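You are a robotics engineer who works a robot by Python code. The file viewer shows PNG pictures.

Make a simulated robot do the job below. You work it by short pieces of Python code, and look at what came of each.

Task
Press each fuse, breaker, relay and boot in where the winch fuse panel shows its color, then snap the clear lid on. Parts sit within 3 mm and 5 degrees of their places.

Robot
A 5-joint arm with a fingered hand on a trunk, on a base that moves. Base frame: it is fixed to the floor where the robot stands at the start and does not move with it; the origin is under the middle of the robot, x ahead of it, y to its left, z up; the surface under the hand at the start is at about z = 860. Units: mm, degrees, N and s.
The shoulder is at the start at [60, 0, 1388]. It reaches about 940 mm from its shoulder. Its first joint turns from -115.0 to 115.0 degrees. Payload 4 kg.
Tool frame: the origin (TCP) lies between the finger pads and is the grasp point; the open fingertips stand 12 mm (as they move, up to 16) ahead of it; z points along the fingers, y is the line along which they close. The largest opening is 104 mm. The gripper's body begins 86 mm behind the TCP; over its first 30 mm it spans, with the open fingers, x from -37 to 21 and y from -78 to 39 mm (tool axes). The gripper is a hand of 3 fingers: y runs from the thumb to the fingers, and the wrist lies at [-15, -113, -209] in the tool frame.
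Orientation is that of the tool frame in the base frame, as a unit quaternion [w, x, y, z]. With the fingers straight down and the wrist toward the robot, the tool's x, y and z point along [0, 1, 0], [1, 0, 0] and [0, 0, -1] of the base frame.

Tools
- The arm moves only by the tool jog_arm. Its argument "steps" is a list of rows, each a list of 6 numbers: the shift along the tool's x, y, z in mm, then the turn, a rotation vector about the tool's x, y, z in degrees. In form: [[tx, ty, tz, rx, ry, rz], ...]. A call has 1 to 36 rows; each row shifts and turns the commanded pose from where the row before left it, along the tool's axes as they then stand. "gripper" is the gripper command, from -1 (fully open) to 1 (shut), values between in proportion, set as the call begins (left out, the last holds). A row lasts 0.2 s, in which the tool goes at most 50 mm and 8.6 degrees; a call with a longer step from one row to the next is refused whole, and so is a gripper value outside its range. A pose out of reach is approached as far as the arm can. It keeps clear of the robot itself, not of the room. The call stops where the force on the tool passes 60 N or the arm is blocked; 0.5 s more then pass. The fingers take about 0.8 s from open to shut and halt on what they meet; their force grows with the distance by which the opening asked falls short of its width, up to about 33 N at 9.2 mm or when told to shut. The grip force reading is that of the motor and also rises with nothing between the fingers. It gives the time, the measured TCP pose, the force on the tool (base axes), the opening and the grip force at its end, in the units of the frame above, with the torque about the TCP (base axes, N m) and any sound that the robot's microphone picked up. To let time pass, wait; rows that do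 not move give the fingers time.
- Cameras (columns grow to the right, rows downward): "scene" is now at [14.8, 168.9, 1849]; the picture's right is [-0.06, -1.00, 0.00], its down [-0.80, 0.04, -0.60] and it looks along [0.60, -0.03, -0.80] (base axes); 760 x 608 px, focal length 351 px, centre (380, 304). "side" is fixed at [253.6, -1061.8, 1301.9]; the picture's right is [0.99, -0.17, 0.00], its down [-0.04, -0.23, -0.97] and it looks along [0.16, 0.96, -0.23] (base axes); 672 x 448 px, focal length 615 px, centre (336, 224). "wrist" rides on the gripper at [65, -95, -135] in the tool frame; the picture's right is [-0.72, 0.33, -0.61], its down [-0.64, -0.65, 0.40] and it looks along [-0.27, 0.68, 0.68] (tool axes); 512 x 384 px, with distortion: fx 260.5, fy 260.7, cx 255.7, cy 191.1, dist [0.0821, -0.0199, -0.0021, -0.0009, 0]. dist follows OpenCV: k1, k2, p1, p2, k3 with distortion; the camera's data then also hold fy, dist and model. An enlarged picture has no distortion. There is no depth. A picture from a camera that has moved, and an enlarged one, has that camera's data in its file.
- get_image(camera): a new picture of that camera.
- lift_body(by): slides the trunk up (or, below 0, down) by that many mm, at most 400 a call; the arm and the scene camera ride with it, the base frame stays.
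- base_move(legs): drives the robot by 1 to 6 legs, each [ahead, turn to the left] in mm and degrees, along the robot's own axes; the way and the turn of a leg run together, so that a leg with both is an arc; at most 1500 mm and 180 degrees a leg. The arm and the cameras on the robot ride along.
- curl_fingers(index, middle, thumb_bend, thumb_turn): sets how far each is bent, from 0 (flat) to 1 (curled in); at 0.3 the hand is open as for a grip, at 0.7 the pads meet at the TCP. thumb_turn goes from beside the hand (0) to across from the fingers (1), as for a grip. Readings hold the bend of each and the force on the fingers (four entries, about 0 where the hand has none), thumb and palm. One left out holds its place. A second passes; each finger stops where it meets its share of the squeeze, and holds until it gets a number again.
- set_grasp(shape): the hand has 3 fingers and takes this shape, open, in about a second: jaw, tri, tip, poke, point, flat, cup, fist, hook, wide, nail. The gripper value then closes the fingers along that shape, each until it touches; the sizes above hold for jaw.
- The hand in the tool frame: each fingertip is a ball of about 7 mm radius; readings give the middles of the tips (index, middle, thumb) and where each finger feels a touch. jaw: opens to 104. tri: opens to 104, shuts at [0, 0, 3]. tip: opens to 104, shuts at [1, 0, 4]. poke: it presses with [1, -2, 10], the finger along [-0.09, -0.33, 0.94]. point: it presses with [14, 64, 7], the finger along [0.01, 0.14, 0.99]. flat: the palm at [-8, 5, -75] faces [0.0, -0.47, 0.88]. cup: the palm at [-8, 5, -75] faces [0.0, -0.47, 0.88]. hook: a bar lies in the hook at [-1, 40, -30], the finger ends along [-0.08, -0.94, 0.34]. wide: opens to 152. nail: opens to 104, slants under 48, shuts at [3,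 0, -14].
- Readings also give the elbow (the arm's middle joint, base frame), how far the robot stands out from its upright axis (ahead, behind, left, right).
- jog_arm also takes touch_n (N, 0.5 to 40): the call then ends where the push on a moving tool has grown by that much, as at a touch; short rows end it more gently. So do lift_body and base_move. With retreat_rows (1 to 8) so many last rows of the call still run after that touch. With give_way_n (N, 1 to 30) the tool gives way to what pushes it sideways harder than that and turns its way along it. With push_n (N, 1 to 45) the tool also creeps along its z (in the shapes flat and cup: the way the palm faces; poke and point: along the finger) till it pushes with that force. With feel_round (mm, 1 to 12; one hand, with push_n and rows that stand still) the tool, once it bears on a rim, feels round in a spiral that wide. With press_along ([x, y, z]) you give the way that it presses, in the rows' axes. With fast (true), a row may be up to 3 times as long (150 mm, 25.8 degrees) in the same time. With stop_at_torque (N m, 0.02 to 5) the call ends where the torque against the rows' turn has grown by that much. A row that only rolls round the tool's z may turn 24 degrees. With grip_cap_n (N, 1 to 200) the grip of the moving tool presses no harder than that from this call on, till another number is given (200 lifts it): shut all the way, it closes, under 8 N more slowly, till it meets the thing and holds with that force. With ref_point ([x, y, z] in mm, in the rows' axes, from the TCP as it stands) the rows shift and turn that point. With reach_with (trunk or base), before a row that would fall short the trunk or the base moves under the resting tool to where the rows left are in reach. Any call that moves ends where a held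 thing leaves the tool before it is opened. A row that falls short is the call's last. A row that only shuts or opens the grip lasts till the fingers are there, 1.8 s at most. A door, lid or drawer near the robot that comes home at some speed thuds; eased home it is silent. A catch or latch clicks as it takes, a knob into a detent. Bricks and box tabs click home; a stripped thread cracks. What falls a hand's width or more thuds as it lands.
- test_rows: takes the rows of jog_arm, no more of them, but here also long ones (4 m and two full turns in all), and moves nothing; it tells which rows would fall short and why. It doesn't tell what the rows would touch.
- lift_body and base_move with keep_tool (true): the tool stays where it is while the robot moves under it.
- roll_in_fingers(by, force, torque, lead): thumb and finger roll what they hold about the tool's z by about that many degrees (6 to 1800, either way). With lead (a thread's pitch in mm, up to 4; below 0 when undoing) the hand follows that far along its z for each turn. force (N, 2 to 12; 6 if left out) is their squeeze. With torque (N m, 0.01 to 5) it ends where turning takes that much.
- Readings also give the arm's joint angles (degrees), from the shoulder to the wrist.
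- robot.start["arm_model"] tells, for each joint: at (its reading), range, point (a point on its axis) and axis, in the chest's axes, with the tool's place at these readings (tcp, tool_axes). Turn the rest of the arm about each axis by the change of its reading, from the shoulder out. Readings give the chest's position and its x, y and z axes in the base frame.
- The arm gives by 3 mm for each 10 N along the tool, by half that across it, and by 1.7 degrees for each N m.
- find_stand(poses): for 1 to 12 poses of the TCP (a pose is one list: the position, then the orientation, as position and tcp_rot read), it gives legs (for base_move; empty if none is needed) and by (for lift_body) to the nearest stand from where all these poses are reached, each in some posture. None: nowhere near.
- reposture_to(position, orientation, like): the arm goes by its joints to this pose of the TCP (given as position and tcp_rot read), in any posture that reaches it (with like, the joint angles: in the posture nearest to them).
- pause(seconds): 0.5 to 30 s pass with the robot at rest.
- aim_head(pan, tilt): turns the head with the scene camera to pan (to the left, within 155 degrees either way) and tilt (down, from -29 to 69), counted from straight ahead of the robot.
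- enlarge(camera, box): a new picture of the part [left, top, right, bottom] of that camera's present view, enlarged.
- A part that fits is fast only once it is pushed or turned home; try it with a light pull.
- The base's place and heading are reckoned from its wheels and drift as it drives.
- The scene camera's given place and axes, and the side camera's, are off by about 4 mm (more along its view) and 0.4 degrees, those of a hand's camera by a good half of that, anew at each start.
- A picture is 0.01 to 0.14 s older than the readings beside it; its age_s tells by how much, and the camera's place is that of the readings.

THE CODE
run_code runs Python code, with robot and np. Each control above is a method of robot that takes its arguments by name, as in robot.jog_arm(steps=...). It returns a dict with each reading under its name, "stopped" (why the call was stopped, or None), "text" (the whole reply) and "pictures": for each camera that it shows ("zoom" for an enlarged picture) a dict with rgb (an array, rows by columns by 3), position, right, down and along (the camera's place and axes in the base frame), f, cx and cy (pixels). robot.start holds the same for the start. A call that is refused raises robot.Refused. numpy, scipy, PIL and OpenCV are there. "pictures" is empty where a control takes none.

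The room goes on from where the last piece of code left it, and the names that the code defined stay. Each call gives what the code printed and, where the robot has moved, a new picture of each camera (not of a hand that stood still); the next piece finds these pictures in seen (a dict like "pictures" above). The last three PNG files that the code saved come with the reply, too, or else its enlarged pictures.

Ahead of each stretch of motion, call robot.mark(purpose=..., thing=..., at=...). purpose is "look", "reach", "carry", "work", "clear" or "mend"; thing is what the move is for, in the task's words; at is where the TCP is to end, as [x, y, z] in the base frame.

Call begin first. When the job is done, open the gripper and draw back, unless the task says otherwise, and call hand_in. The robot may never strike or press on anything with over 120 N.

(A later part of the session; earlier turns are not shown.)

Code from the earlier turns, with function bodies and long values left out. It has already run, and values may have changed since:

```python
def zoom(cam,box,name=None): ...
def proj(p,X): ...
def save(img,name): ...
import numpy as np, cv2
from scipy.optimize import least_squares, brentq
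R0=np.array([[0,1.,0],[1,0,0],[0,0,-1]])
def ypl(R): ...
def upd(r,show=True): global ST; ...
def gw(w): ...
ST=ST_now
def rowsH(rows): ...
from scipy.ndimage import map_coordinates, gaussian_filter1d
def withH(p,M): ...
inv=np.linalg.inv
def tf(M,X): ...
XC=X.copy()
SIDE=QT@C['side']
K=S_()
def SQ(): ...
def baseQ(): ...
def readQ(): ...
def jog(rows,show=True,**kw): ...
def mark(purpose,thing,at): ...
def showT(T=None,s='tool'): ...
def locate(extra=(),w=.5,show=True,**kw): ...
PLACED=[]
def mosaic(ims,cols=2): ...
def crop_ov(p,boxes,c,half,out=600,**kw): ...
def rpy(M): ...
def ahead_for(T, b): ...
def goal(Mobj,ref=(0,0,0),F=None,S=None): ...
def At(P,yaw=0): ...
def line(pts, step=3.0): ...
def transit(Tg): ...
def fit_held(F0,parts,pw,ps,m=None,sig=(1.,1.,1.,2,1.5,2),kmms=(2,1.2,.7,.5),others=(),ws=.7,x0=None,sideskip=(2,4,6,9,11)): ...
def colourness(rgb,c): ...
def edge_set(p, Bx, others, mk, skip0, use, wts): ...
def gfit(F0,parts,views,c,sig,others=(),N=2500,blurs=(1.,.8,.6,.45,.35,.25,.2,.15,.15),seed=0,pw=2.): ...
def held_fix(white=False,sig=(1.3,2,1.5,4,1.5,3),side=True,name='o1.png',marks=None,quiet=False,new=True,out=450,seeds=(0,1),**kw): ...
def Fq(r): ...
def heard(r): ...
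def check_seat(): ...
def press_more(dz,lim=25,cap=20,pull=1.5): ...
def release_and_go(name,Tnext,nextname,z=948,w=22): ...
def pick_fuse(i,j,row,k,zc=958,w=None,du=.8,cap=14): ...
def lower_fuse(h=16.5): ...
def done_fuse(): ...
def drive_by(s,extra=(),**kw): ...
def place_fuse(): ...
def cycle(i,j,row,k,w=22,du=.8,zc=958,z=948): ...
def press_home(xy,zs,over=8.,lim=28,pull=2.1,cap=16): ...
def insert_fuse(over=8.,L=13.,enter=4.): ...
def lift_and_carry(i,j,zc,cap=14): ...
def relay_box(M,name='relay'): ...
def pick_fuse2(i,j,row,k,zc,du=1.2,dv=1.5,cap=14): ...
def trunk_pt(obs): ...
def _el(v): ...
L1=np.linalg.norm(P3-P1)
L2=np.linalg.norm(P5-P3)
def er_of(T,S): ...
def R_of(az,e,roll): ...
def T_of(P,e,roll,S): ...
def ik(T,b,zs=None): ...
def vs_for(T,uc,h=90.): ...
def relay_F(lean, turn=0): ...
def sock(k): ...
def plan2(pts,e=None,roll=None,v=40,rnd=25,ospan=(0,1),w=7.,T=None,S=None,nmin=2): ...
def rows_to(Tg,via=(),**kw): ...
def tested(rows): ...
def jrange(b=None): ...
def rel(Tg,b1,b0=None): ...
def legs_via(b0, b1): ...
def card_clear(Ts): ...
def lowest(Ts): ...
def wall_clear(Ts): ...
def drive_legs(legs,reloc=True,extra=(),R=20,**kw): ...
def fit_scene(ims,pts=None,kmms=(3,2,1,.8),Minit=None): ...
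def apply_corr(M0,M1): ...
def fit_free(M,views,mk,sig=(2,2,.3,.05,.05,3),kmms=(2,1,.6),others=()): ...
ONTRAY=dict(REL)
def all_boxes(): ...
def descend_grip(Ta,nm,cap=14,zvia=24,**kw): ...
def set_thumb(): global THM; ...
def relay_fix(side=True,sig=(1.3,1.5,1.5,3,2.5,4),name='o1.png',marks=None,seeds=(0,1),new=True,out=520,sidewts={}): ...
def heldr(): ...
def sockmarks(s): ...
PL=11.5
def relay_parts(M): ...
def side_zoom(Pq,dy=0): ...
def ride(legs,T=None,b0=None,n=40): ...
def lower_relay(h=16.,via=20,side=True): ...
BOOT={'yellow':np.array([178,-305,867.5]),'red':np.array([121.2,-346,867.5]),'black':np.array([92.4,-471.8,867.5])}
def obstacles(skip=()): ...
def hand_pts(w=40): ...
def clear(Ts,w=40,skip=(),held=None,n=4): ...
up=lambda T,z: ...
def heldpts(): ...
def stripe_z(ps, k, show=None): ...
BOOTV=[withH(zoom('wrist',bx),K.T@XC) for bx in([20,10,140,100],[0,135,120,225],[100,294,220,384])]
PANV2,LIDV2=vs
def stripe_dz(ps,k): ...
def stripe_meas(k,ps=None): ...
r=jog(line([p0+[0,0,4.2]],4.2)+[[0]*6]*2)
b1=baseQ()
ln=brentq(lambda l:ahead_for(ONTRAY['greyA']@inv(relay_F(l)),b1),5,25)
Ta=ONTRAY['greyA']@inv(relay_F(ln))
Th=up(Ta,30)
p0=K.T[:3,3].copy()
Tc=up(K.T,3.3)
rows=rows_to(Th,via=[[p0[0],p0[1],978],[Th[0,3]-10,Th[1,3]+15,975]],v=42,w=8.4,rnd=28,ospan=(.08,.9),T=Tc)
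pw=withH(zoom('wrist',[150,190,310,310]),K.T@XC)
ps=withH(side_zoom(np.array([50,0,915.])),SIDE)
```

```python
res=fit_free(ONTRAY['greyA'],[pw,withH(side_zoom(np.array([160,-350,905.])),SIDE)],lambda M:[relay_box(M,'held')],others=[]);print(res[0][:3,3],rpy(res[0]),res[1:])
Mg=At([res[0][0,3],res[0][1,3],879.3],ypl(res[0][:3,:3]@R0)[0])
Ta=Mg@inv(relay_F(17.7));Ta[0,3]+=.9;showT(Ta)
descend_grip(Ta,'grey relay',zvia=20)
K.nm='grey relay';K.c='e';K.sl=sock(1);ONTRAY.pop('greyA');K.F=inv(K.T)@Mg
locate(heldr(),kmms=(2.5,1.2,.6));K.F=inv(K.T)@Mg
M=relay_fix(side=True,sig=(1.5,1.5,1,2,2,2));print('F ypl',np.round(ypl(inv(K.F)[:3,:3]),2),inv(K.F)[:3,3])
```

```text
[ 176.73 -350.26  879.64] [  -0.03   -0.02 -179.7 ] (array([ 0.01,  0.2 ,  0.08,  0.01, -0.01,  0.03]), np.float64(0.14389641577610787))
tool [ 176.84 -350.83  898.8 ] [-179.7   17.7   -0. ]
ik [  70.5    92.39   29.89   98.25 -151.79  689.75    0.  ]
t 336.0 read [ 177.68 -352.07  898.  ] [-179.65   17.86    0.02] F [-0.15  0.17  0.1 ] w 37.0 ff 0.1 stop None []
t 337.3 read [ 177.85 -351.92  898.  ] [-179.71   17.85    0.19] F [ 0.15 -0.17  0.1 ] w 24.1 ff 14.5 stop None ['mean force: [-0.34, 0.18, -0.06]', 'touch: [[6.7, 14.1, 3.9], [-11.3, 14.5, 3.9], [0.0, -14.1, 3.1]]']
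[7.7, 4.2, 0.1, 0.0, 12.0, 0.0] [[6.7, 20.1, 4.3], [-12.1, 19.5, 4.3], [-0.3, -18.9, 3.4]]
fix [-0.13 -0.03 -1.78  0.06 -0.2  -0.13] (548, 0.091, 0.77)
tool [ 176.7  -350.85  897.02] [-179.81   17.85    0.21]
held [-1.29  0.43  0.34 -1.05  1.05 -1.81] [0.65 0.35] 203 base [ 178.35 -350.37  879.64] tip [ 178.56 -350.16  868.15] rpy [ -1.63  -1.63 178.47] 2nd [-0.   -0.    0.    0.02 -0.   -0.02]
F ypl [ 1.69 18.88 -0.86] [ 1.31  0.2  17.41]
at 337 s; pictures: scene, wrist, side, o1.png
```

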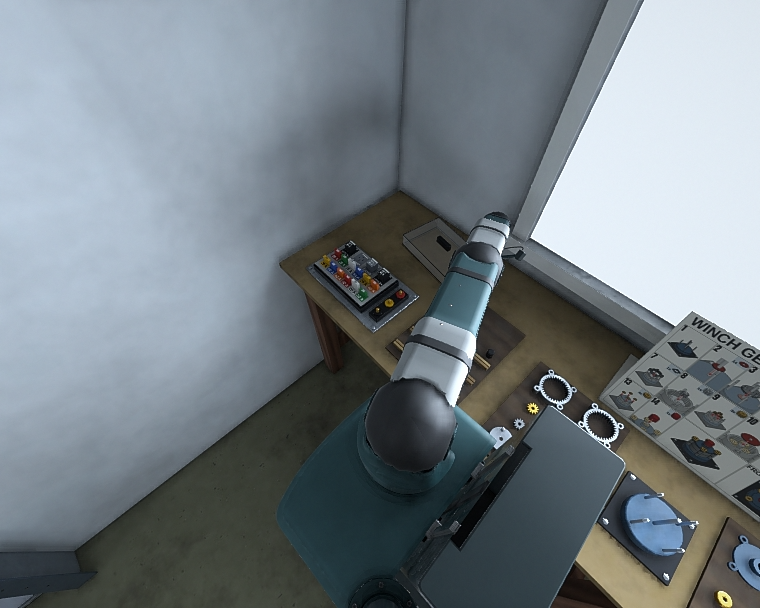

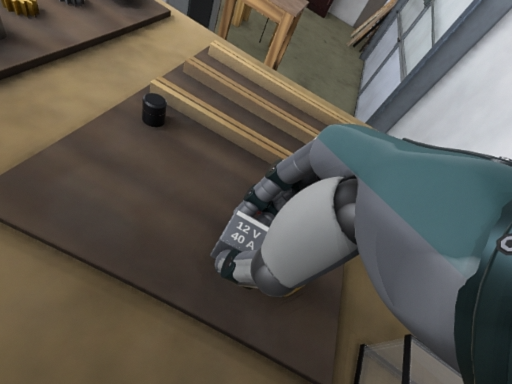

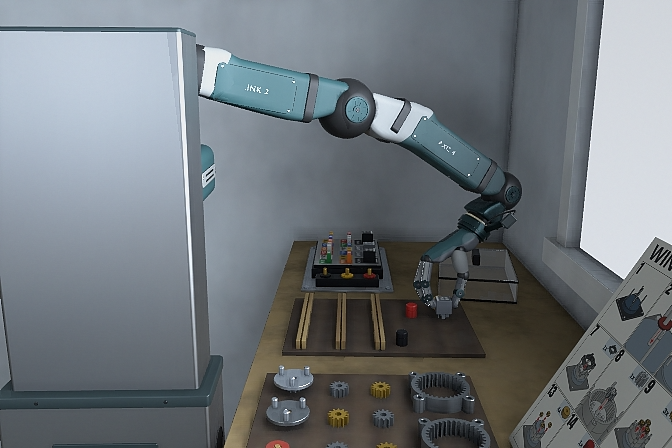

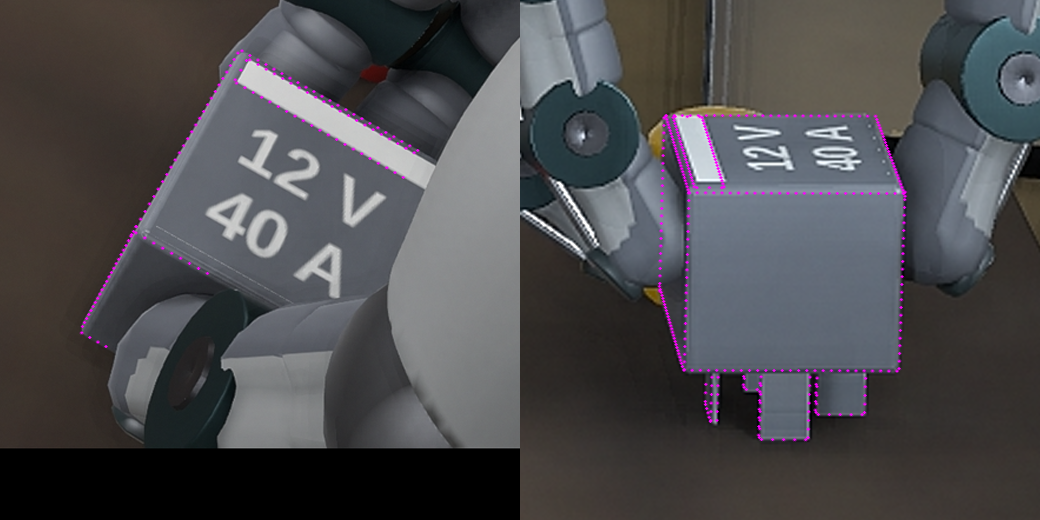

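```python
Tg=At(K.sl)@inv(relay_F(18.2));Th=Tg.copy();Th[2,3]=975;mark('carry',K.nm,Th[:3,3])
r=upd(robot.lift_body(by=135));K.T=readQ();print(ST['finger forces'])
Tn,s,b1=transit(Th);print(s,b1,ik(Th,b1),ik(Tg,b1))
rows=rows_to(Tn,v=40,w=8.4,ospan=(0,.95));print(len(rows));print(jrange());print(clear(K.poses,22,held=heldpts()));t=tested(rows);print(t)
assert t.startswith('every') and ST['finger forces'][4]>5
jog(rows);print(ST['finger forces'],ST['fingertips'])
locate(heldr(),kmms=(4,2.5,1.2,.6),w=1.);M=relay_fix(side=True,sig=(1.3,1.3,1.3,2.5,2,3))
print('F ypl',np.round(ypl(inv(K.F)[:3,:3]),2),inv(K.F)[:3,3])
Tg=At(K.sl)@inv(K.F);s=ahead_for(Tg,baseQ());print('drive',s)
```

```text
t 339.4 read [ 177.69 -350.15 1032.1 ] [-179.76   17.85    0.19] F [-1.02  0.36 -0.4 ] w 24.9 ff 14.0 stop None ['touch: [[6.6, 14.2, 4.4], [-10.5, 14.3, 5.0], [0.3, -14.1, 3.2]]']
[8.6, 4.0, 0.0, 0.0, 12.6, 0.0]
356.7634808533468 [-333.26 -225.52   92.93] [ 70.41  69.64 121.96 -52.24  28.65 402.2   -0.  ] [ 70.41  79.97 113.17 -53.78  28.65 444.73  -0.  ]
26
[[  67.43   61.54   27.48  -52.24 -151.8   402.2    -0.  ]
 [  70.84   93.97  121.96   98.9    28.65  691.84    0.  ]]
[('rack2b', 62.7), ('rack2a', 62.8), ('red', 64.7), ('tray', 77.5)]
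every row is in reach
t 345.0 read [  68.41 -329.02  977.  ] [ 0.07 18.26  0.19] F [-0.1  -0.85 -0.2 ] w 25.1 ff 14.0 stop None ['touch: [[6.6, 12.9, 3.4], [-10.8, 12.4, 3.7], [0.0, -13.6, 2.8]]']
[8.1, 4.7, 0.1, 0.0, 12.8, 0.0] [[6.2, 18.8, 3.2], [-11.2, 18.1, 2.9], [-0.3, -18.9, 3.4]]
fix [ 1.47 -0.27  1.91 -0.15  0.34 -0.09] (555, 0.055, 0.92)
tool [  70.68 -329.04  976.91] [-0.05 18.01  0.32]
held [-0.27 -0.29 -0.5   0.59 -1.1  -0.33] [0.63 0.37] 208 base [  69.05 -329.59  959.04] tip [  69.04 -329.66  947.54] rpy [-0.32  0.05 -2.08] 2nd [-0.   -0.    0.   -0.04 -0.   -0.03]
F ypl [ 2.03 18.33  0.27] [ 1.6   0.51 17.87]
drive 337.81204138244124
at 345 s; pictures: scene, wrist, side, o1.png
```

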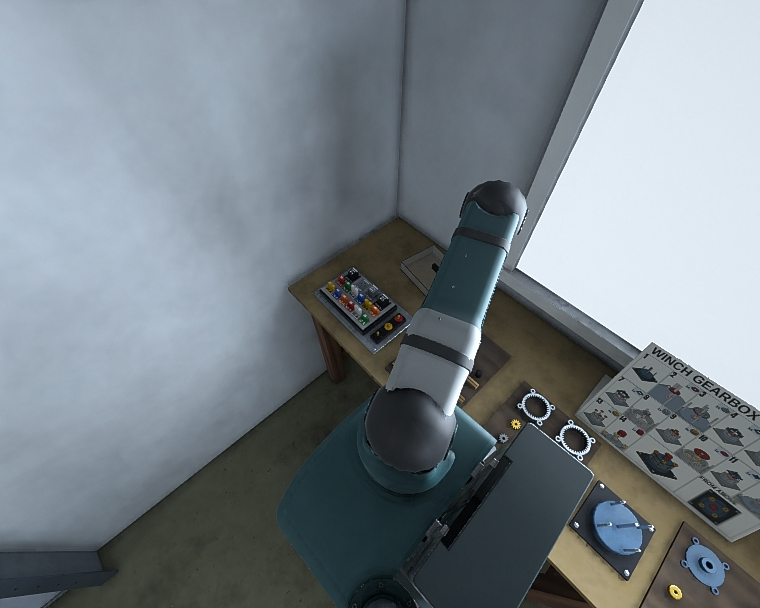

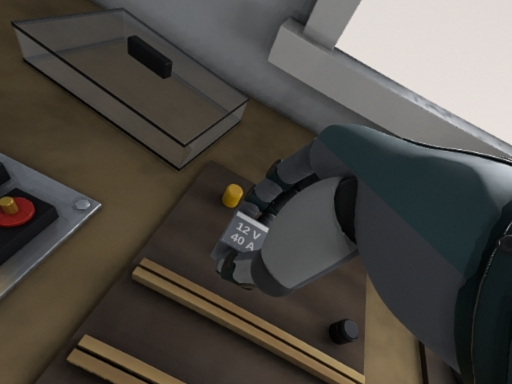

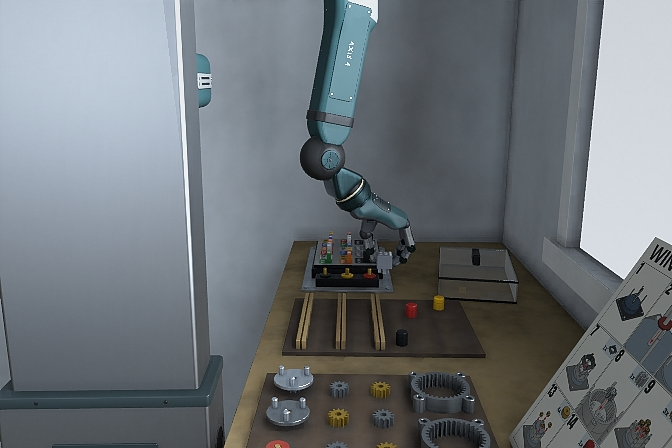

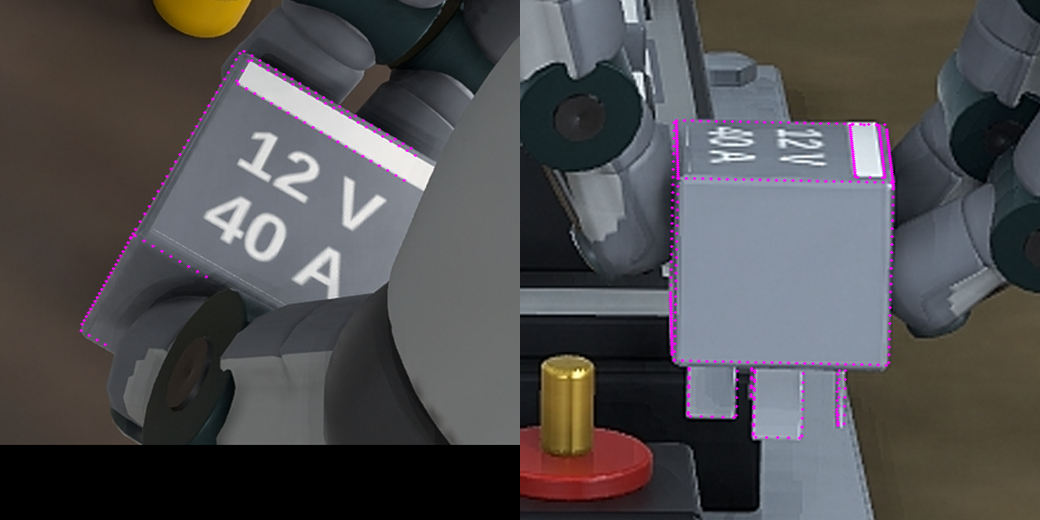

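```python
LIDW=[withH(zoom('wrist',bx),K.T@XC) for bx in([0,0,260,195],[110,20,200,87.5],[150,90,260,172.5],[0,0,140,105])]
BOOTV2=[withH(zoom('wrist',bx),K.T@XC) for bx in([190,163,276,228],[302,298,388,363])]
Ts,b1=ride([[345,0]]);print(clear(Ts,22,held=heldpts()),b1,Ts[-1][:3,3])
mark('carry',K.nm,Ts[-1][:3,3])
drive_by(345,heldr());M=relay_fix(side=True,sig=(1,1,1,2,1.5,2),name='o2.png')
print('F ypl',np.round(ypl(inv(K.F)[:3,:3]),2),inv(K.F)[:3,3])
Tg=goal(At(K.sl+[0,0,16]),(0,0,-PL));print('planned rpy',rpy(Tg@K.F),clear([Tg,up(Tg,-16)],22))
```

```text
[('placed[50, -81]', 25.7), ('placed[50, -27]', 25.7), ('placed[4, 18]', 36.7), ('placed[4, -18]', 43.5)] [-330.39 -236.36   92.8 ] [ 53.83  15.55 976.91]
drove [345.   343.96 340.46] base [-329.03 -240.72   92.66] []
tool [ 54.57  11.43 976.7 ] [-0.11 18.03  0.22]
held [ 0.01  0.03  0.   -0.36 -0.53  1.1 ] [0.58 0.34] 193 base [ 53.13  10.8  958.83] tip [ 53.25  10.67 947.33] rpy [-0.66 -0.58 -1.04] 2nd [ 0.   -0.   -0.   -0.02  0.    0.  ]
F ypl [ 0.94 18.7   0.79] [ 1.61  0.44 17.86]
planned rpy [0.05 0.02 0.05] [('face', 2.3), ('placed[4, 18]', 4.6), ('body', 9.2), ('placed[4, 54]', 13.0)]
at 347 s; pictures: scene, wrist, side, o2.png
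```

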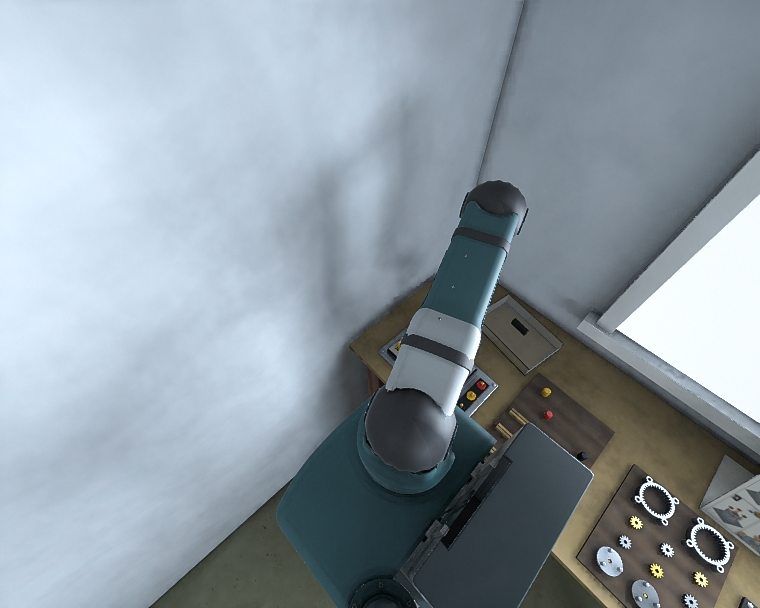

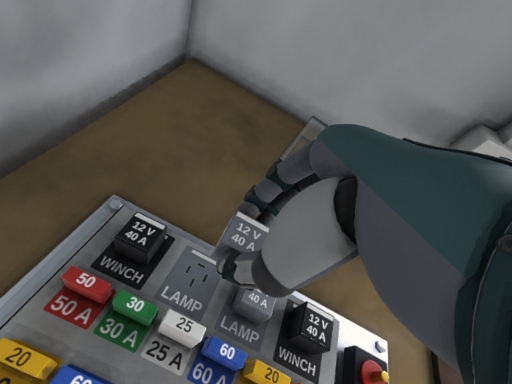

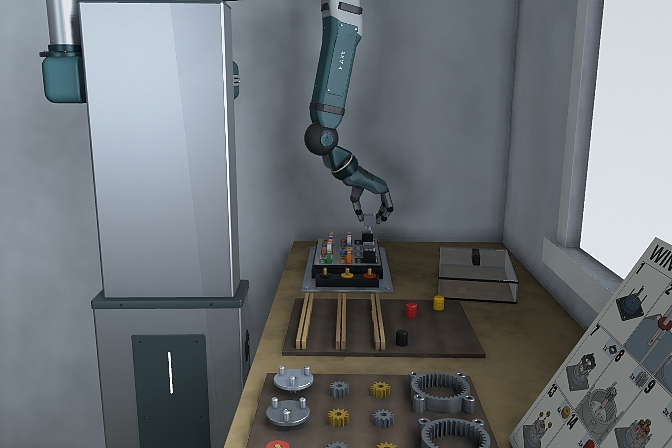

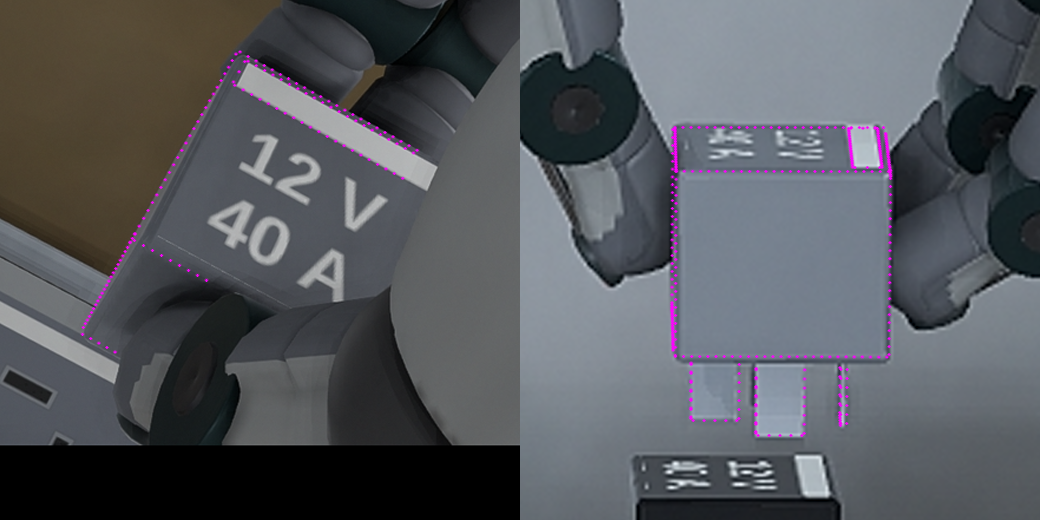

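```python
Fair=K.F.copy();M=lower_relay(via=26);print('by earlier in-hand pose',tf(K.T@Fair,[0,0,-PL])[0])
```

```text
planned rpy [0.05 0.02 0.05]
t 348.7 read [ 51.68  25.86 931.2 ] [ 0.99 18.68  0.75] F [-0.46 -0.63  0.2 ] w 24.9 ff 14.1 stop None ['touch: [[5.4, 13.4, 3.0], [-11.5, 13.4, 3.7], [-0.4, -14.6, 3.1]]']
fix [-0.   -0.55  0.35 -0.03  0.13  0.07] (795, 0.132, 0.75)
tool [ 51.82  26.87 930.02] [ 1.   18.66  0.92]
held [-0.02 -0.01  0.04 -0.38  0.06 -0.64] [0.58 0.32] 161 base [ 50.13  26.29 912.2 ] tip [ 50.09  26.21 900.7 ] rpy [-0.42  0.19 -0.57] 2nd [ 0.    0.   -0.    0.01  0.01  0.01]
by earlier in-hand pose [ 50.14  26.4  900.66]
at 349 s; pictures: scene, wrist, side, o1.png
```

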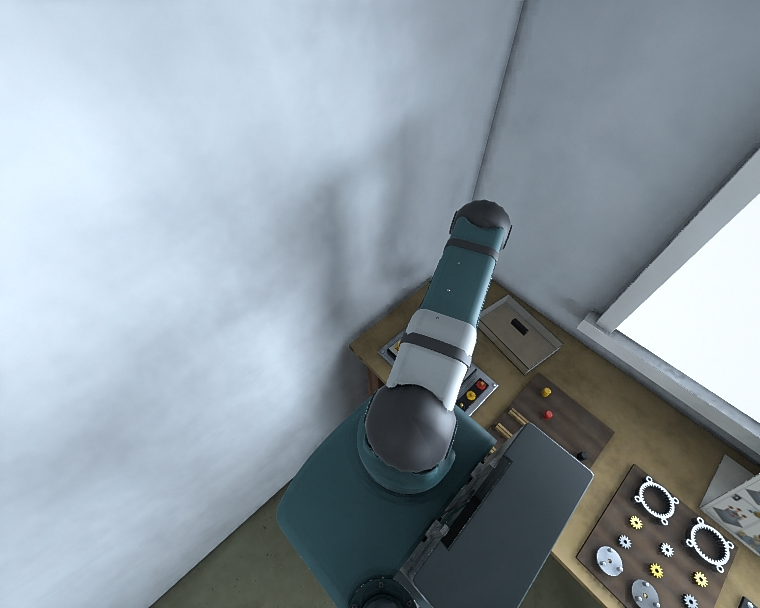

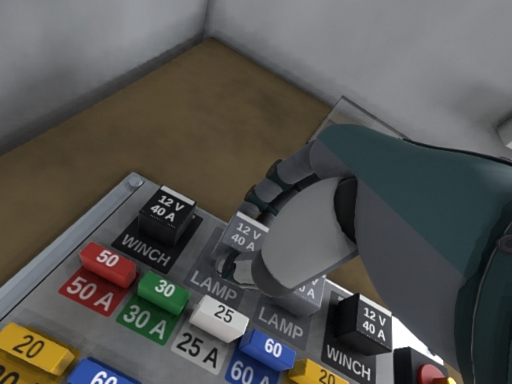

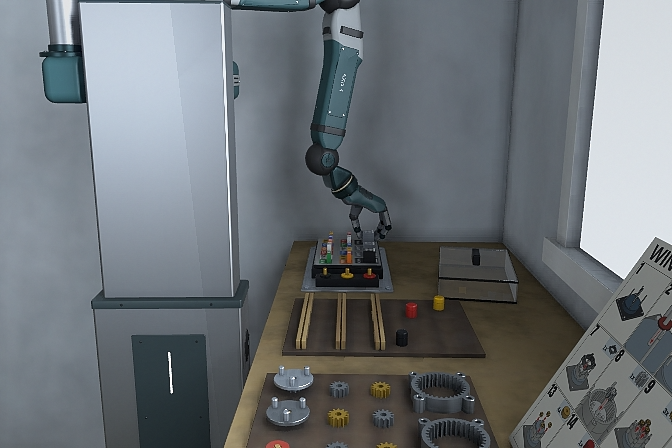

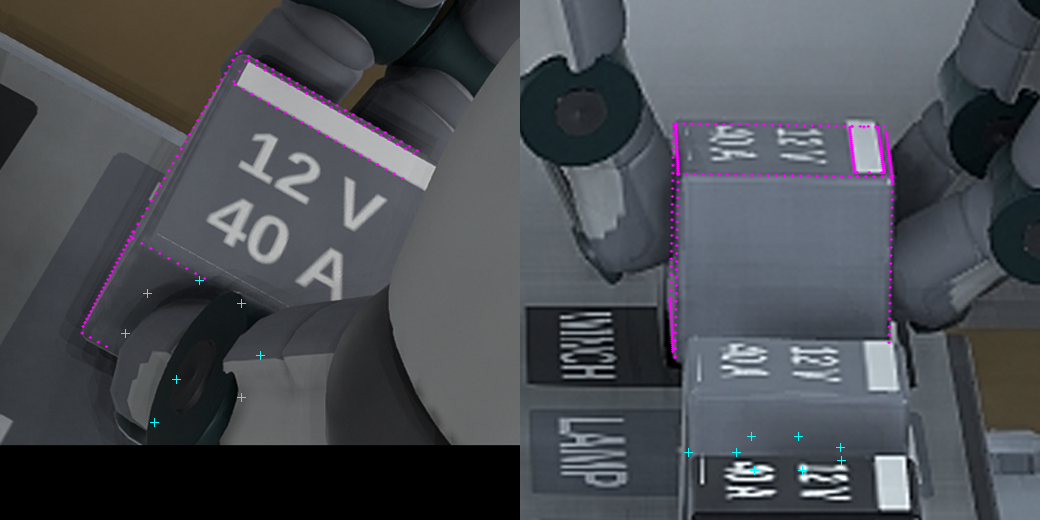

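```python
ok=insert_fuse(over=9.,L=PL,enter=4.);print(ok,ST['finger forces'],ST['fingertips'])
locate(heldr(),kmms=(2.5,1.2,.6))
ps=withH(side_zoom(np.array([50,0,915.])),SIDE);print([stripe_meas(k,ps) for k in(3,2,1,0)])
save(crop_ov(ps,all_boxes()+[relay_box(At(sock(1)),'placed')],np.array([35,27,918.]),40,900),'o2.png')
```

```text
t 350.2 read [ 52.33  27.33 922.3 ] [ 0.97 18.7   0.59] F [1.14 0.39 3.  ] w 24.9 ff 14.0 stop None ['touch: [[6.0, 13.4, 2.7], [-11.1, 14.2, 3.5], [0.2, -13.9, 3.1]]']
t 352.2 read [ 52.16  27.19 912.7 ] [ 1.09 18.97  0.35] F [-0.44 -1.14 19.2 ] w 25.4 ff 15.5 stop None ['mean force: [-0.99, -0.2, 18.72]', 'touch: [[6.4, 14.1, 4.2], [-11.1, 13.1, 3.1], [1.0, -13.6, 1.5]]', 'heard: snap']
!! reading differs from reckoning by 8.084917714458864
t 353.3 read [ 51.63  27.67 914.6 ] [ 1.   18.84  0.77] F [ 1.07  3.57 -4.  ] w 23.8 ff 15.8 stop None ['mean force: [1.27, 2.4, -3.99]', 'touch: [[5.7, 14.7, 3.5], [-11.0, 14.4, 3.0], [2.1, -14.4, 3.0]]']
!! reading differs from reckoning by 10.552236319297563
pressed [-0.91 -0.43 18.72] pulled [ 0.65  2.64 -3.99] []
True [9.0, 4.8, 0.1, 0.0, 12.9, 0.1] [[5.8, 19.0, 3.7], [-11.2, 19.0, 2.6], [1.0, -18.8, 2.4]]
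fix [-0.11 -0.75 -0.56 -0.06  0.06  0.  ] (765, 0.151, 0.75)
tool [ 51.52  26.92 914.04] [ 1.   18.78  0.83]
[array([1.27, 0.98]), array([1.53, 0.94]), array([1.29, 0.98]), array([1.41, 0.94])]
at 353 s; pictures: scene, wrist, side, o2.png
```

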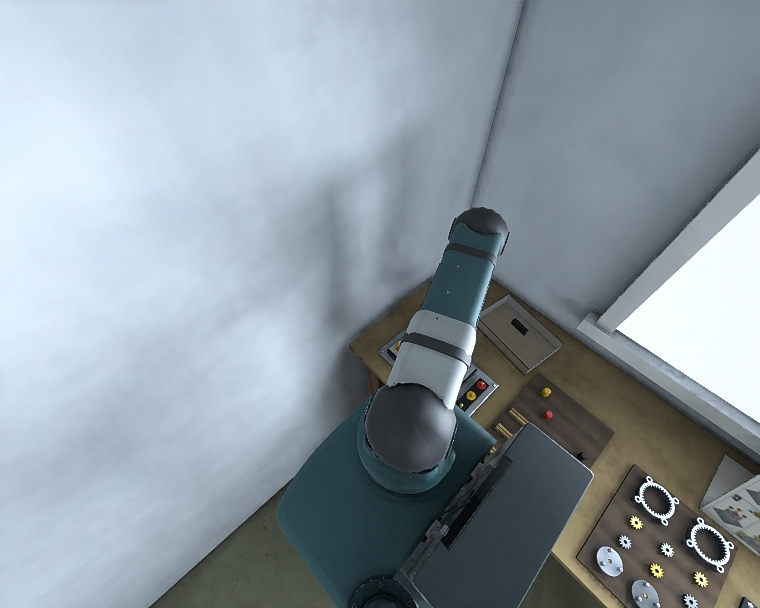

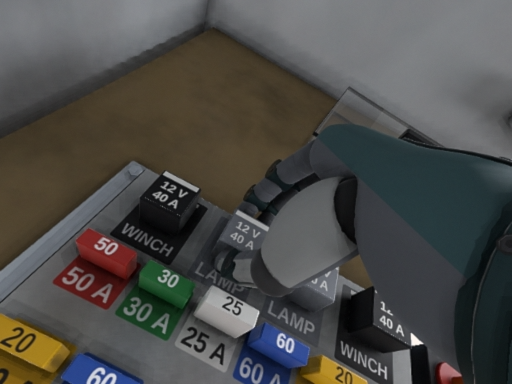

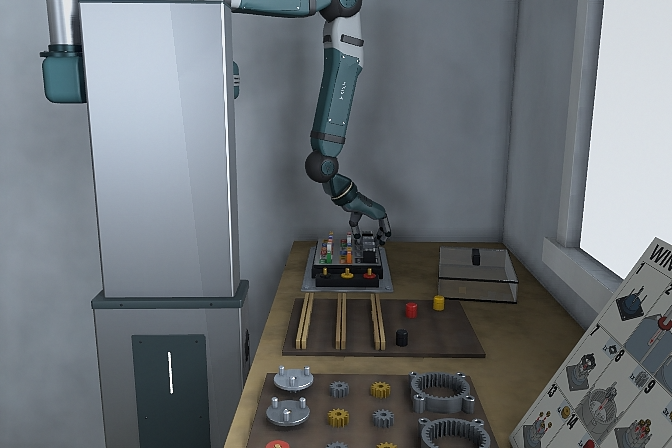

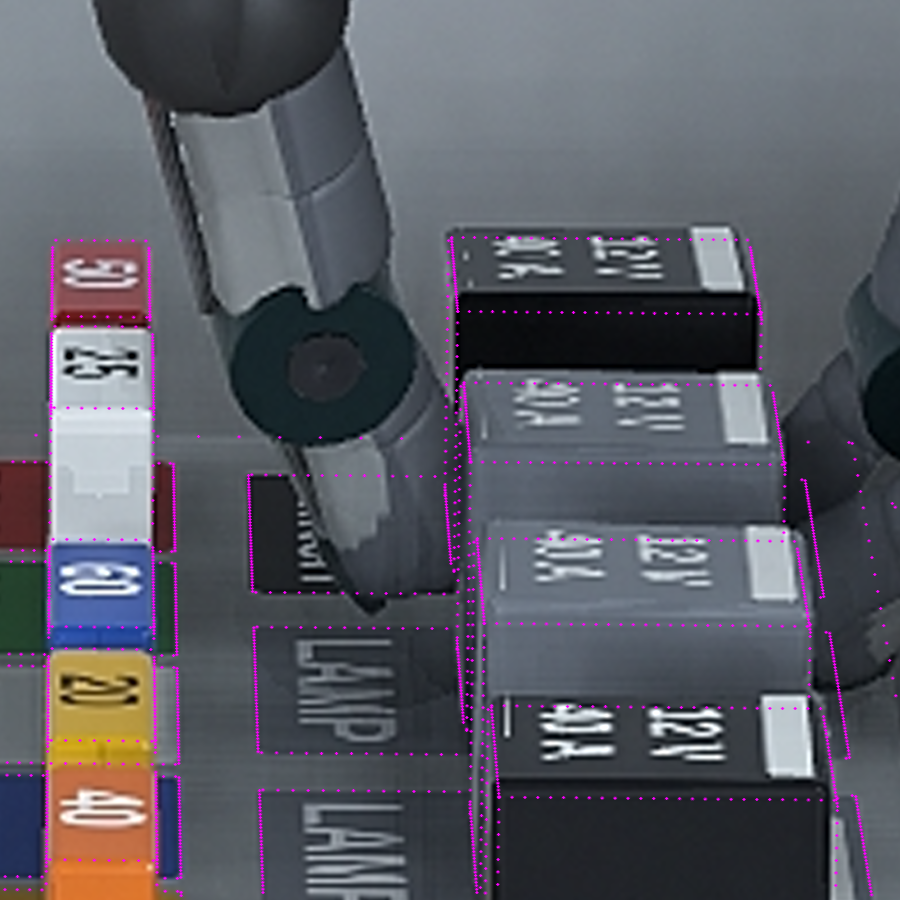

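```python
PLACED.append(relay_box(At(K.sl),'placed'))
from scipy.spatial import ConvexHull
ANG=np.linspace(0,2*np.pi,72,endpoint=False)
def rings(M,prof): return tf(M,np.concatenate([np.c_[r*np.cos(ANG),r*np.sin(ANG),np.full(len(ANG),z)] for r,z in prof]))
def hull_samples(p,X,step):
    q=proj(p,X);h=ConvexHull(q).vertices;P=q[np.r_[h,h[0]]];X3=X[np.r_[h,h[0]]];s=np.r_[0,np.cumsum(np.linalg.norm(np.diff(P,axis=0),axis=1))];t=np.arange(0,s[-1],step)
    i=np.clip(np.searchsorted(s,t,side='right')-1,0,len(P)-2);f=((t-s[i])/(s[i+1]-s[i]))[:,None];d=P[i+1]-P[i];d/=np.linalg.norm(d,axis=1)[:,None]
    n=np.c_[d[:,1],-d[:,0]];Q=P[i]*(1-f)+P[i+1]*f;n*=np.sign(((Q-q.mean(0))*n).sum(1))[:,None]
    return Q,n,X3[i]*(1-f)+X3[i+1]*f
def edge2d(img,Q,n,k,minc=2.5):
    s=np.arange(-k-2,k+2.01,.5);t=np.c_[-n[:,1],n[:,0]];a=np.array([-1.5,0,1.5])
    Gd=Q[:,None,None,:]+s[None,:,None,None]*n[:,None,None,:]+a[None,None,:,None]*t[:,None,None,:]-.5
    pr=np.stack([map_coordinates(img[...,c].astype(np.float32),[Gd[...,1],Gd[...,0]],order=1,mode='nearest').mean(2) for c in range(3)],-1)
    g=np.linalg.norm(gaussian_filter1d(pr,2,axis=1,order=1,mode='nearest'),axis=2)*2
    pk=np.zeros_like(g,bool);pk[:,1:-1]=(g[:,1:-1]>=g[:,:-2])&(g[:,1:-1]>g[:,2:]);pk&=np.abs(s)[None]<=k
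    sc=np.where(pk,np.minimum(g,25)*np.exp(-.5*(s/(.7*k))**2)[None],0);i=np.clip(sc.argmax(1),1,len(s)-2);r=np.arange(len(Q))
    den=g[r,i-1]-2*g[r,i]+g[r,i+1];off=np.where(den<-1e-6,.5*(g[r,i-1]-g[r,i+1])/np.minimum(den,-1e-6),0)
    return Q+(s[i]+.5*np.clip(off,-1,1))[:,None]*n,(sc.max(1)>0)&(g[r,i]>minc)
def fit_rev(model,x0,sig,views,kmms=(2.5,1.5,.8,.5),minc=2.5):
    # model(x) -> list of point clouds (convex solids); views: (picture, keep(Q,n,X,solid) or None, weight)
    x=np.array(x0,float);sig=np.array(sig,float)
    for kmm in kmms:
        ms=[]
        for p,keep_,w in views:
            hh,ww=p['rgb'].shape[:2]
            for si,X in enumerate(model(x)):
                c=X.mean(0);px=p['f']/((c-p['position'])@p['along'])
                if px<0: continue
                Q,n,X3=hull_samples(p,X,max(1.5,.8*px));ok=(Q[:,0]>4)&(Q[:,0]<ww-4)&(Q[:,1]>4)&(Q[:,1]<hh-4)
                if keep_: ok&=keep_(Q,n,X3,si)
                if ok.sum()<3: continue
                E,o2=edge2d(p['rgb'],Q[ok],n[ok],max(1.5,kmm*px),minc);ms.append((p,si,E[o2],n[ok][o2],px,w))
        def e_(x):
            Xs=model(x);return [((proj(p,Xs[si])@n.T).max(0)-(E*n).sum(1))/px for p,si,E,n,px,w in ms]
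        def f(x):
            s_=kmm*.25;return np.r_[np.concatenate([m[5]*np.sign(e)*s_*np.sqrt(np.log1p((e/s_)**2))/.3 for e,m in zip(e_(x),ms)]),(x-x0)/sig]
        x=least_squares(f,x,diff_step=None,x_scale=sig).x
    return x,[(len(e),round(float(np.median(np.abs(e))),2) if len(e) else 0) for e in e_(x)]
def ov_rev(p,Xs,c,half,out=400,gamma=1.,pts=None):
    q=proj(p,c)[0];s=p['f']/((c-p['position'])@p['along']);r=half*s;sc=out/(2*r)
    A=np.array([[sc,0,-(q[0]-r)*sc+(sc-1)/2],[0,sc,-(q[1]-r)*sc+(sc-1)/2]])
    im=cv2.warpAffine((255*(p['rgb']/255.)**gamma).astype(np.uint8),A,(out,out),flags=cv2.INTER_CUBIC);pp=dict(p,f=p['f']*sc,cx=(p['cx']-q[0]+r)*sc,cy=(p['cy']-q[1]+r)*sc)
    for X in Xs:
        for a in hull_samples(pp,X,7.)[0]: cv2.circle(im,(int(round((a[0]-.5)*16)),int(round((a[1]-.5)*16))),15,(255,0,255),-1,cv2.LINE_AA,4)
    if pts is not None:
        for a in proj(pp,pts): cv2.drawMarker(im,(int(a[0]),int(a[1])),(0,255,255),cv2.MARKER_CROSS,9,1)
    return im
zs=[zoom('scene',[515,372,641,473]),zoom('scene',[400,330,526,431]),zoom('scene',[465,280,591,381])]
vs,M0,M1,x=fit_scene(zs);SC3=vs
psb=withH(side_zoom(np.array([135,-380,880.])),SIDE)
bprof=lambda R=10.,Hh=24.,c=2.,cz=2.:[(R,0),(R,Hh-cz),(R-c,Hh)]
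ims=[]
for k,wv in (('yellow',[BOOTV[0]]),('red',[BOOTV[1]]),('black',[BOOTV2[1]])):
    vw=[(p,None,1.) for p in wv+[psb,vs[0]]]
    mod=lambda x:[rings(At([x[0],x[1],x[2]]),bprof(*x[3:]))]
    x,q=fit_rev(mod,[*BOOT[k],10,24,2,2],[3,3,.3,.5,1,.5,.5],vw);print(k,x,q)
    BOOT[k]=np.array([x[0],x[1],867.5]);ims+=[ov_rev(p,mod(x),BOOT[k]+[0,0,12],20,330,gamma=.7) for p,_,_ in vw]
save(mosaic(ims,3),'o1.png')
```

```text
scene fix [-0.26  4.2   0.87 -0.07  0.06 -0.17] 770 0.17544755581065652
yellow [ 177.17 -305.44  868.05    9.96   23.64    2.09    1.9 ] [(115, 0.12), (109, 0.03), (107, 0.13)]
red [ 120.39 -346.03  868.01    9.96   23.65    2.1     2.03] [(110, 0.06), (109, 0.04), (106, 0.34)]
black [  92.01 -472.02  867.78    9.88   23.52    2.05    2.19] [(106, 0.08), (109, 0.06), (109, 0.04)]
at 353 s; pictures: o1.png
```

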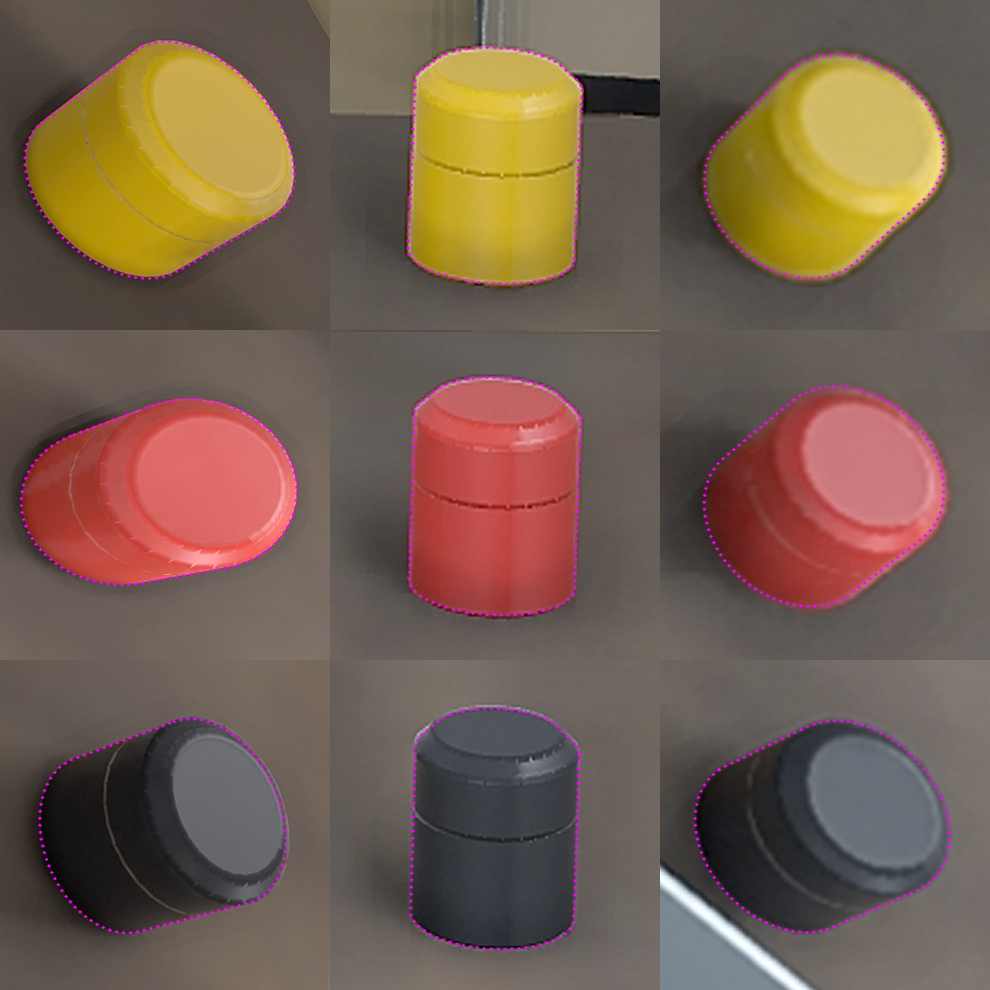

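```python
pss=withH(side_zoom(np.array([0,-160,892.])),SIDE)
STUD={}
ims=[]
for k,u in (('black',-47.5),('yellow',0),('red',47.5)):
    def mod(x):
        M=At([x[0],x[1],0]);return [rings(M,[(x[2],x[4]),(x[2],x[3]-.6),(x[2]-.6,x[3])]),rings(M,[(x[5],883.7),(x[5],x[4]-.5),(x[5]-.5,x[4])])]
    def kp(p,x=None):
        def f(Q,n,X,si):
            if si==0: return X[:,2]>889.5 if p is not pss else np.ones(len(X),bool)
            c=proj(p,np.array([[u,-160,902.],[u,-160,887.]]));d=c[0]-c[1];t=np.clip((Q-c[1])@d/(d@d),0,1);px=p['f']/((np.array([u,-160,890])-p['position'])@p['along'])
            return (np.linalg.norm(Q-c[1]-t[:,None]*d,axis=1)>5.5*px)&(k!='black' or False)
        return f
    vw=[(p,kp(p),1.) for p in (pss,PANV2,SC3[1])]
    x,q=fit_rev(mod,[u,-160,3.5,901.7,887.,13],[2,3,.6,1.5,1,1],vw);print(k,x,q);STUD[k]=x
    ims+=[ov_rev(p,mod(x),np.array([u,-160,892.]),20,330,gamma=.7) for p,_,_ in vw]
save(mosaic(ims,3),'o1.png')
print([ (B['lo'],B['hi'],B['M'][:3,3]) for B in all_boxes() if B['name']=='studblock'])
```

```text
black [ -48.07 -160.01    4.06  901.77  888.55   13.  ] [(53, 0.06), (32, 0.08), (27, 0.07)]
yellow [   0.13 -159.79    4.06  901.64  887.88   12.73] [(55, 0.14), (67, 0.2), (29, 0.12), (83, 0.11), (27, 0.03), (94, 0.16)]
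red [  48.18 -159.88    3.88  901.75  887.8    12.78] [(52, 0.12), (66, 0.3), (32, 0.07), (83, 0.12), (26, 0.13), (82, 0.09)]
[(array([ -67.47, -176.72,  864.28]), array([  67.47, -142.3 ,  883.66]), array([0., 0., 0.]))]
at 353 s; pictures: o1.png
```

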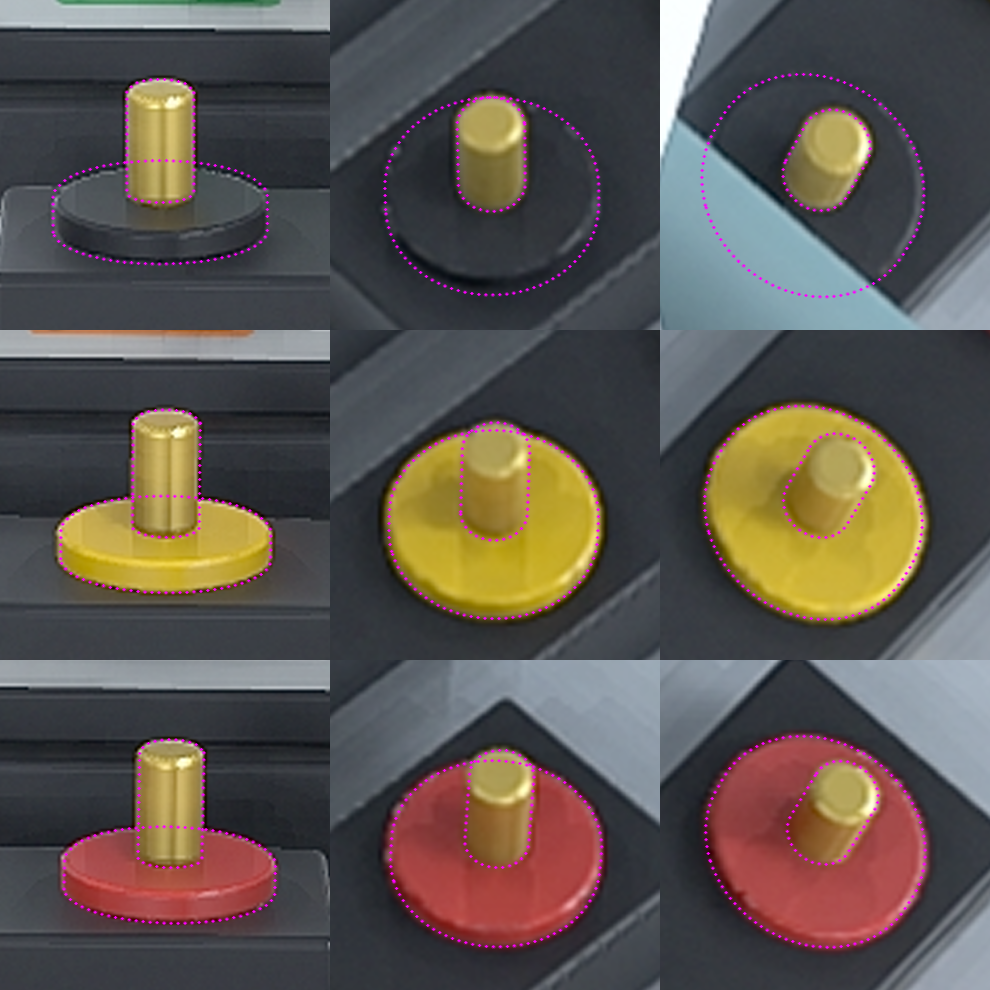

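```python
STUD={'black':np.array([-48.05,-159.9,887.8]),'yellow':np.array([.08,-159.9,887.8]),'red':np.array([48.15,-159.9,887.8])}
psl=withH(zoom('side',[420,228,540,308]),SIDE)
save(cv2.resize(psl['rgb'],None,fx=1.8,fy=1.8,interpolation=cv2.INTER_CUBIC),'o1.png')
save(mosaic([LIDW[0]['rgb'],LIDW[1]['rgb'],LIDW[2]['rgb'],LIDW[3]['rgb']],2),'o2.png')
save(mosaic([SC3[2]['rgb'],LIDV2['rgb']],2),'o3.png')
```

```text
at 353 s; pictures: o1.png, o2.png, o3.png
```

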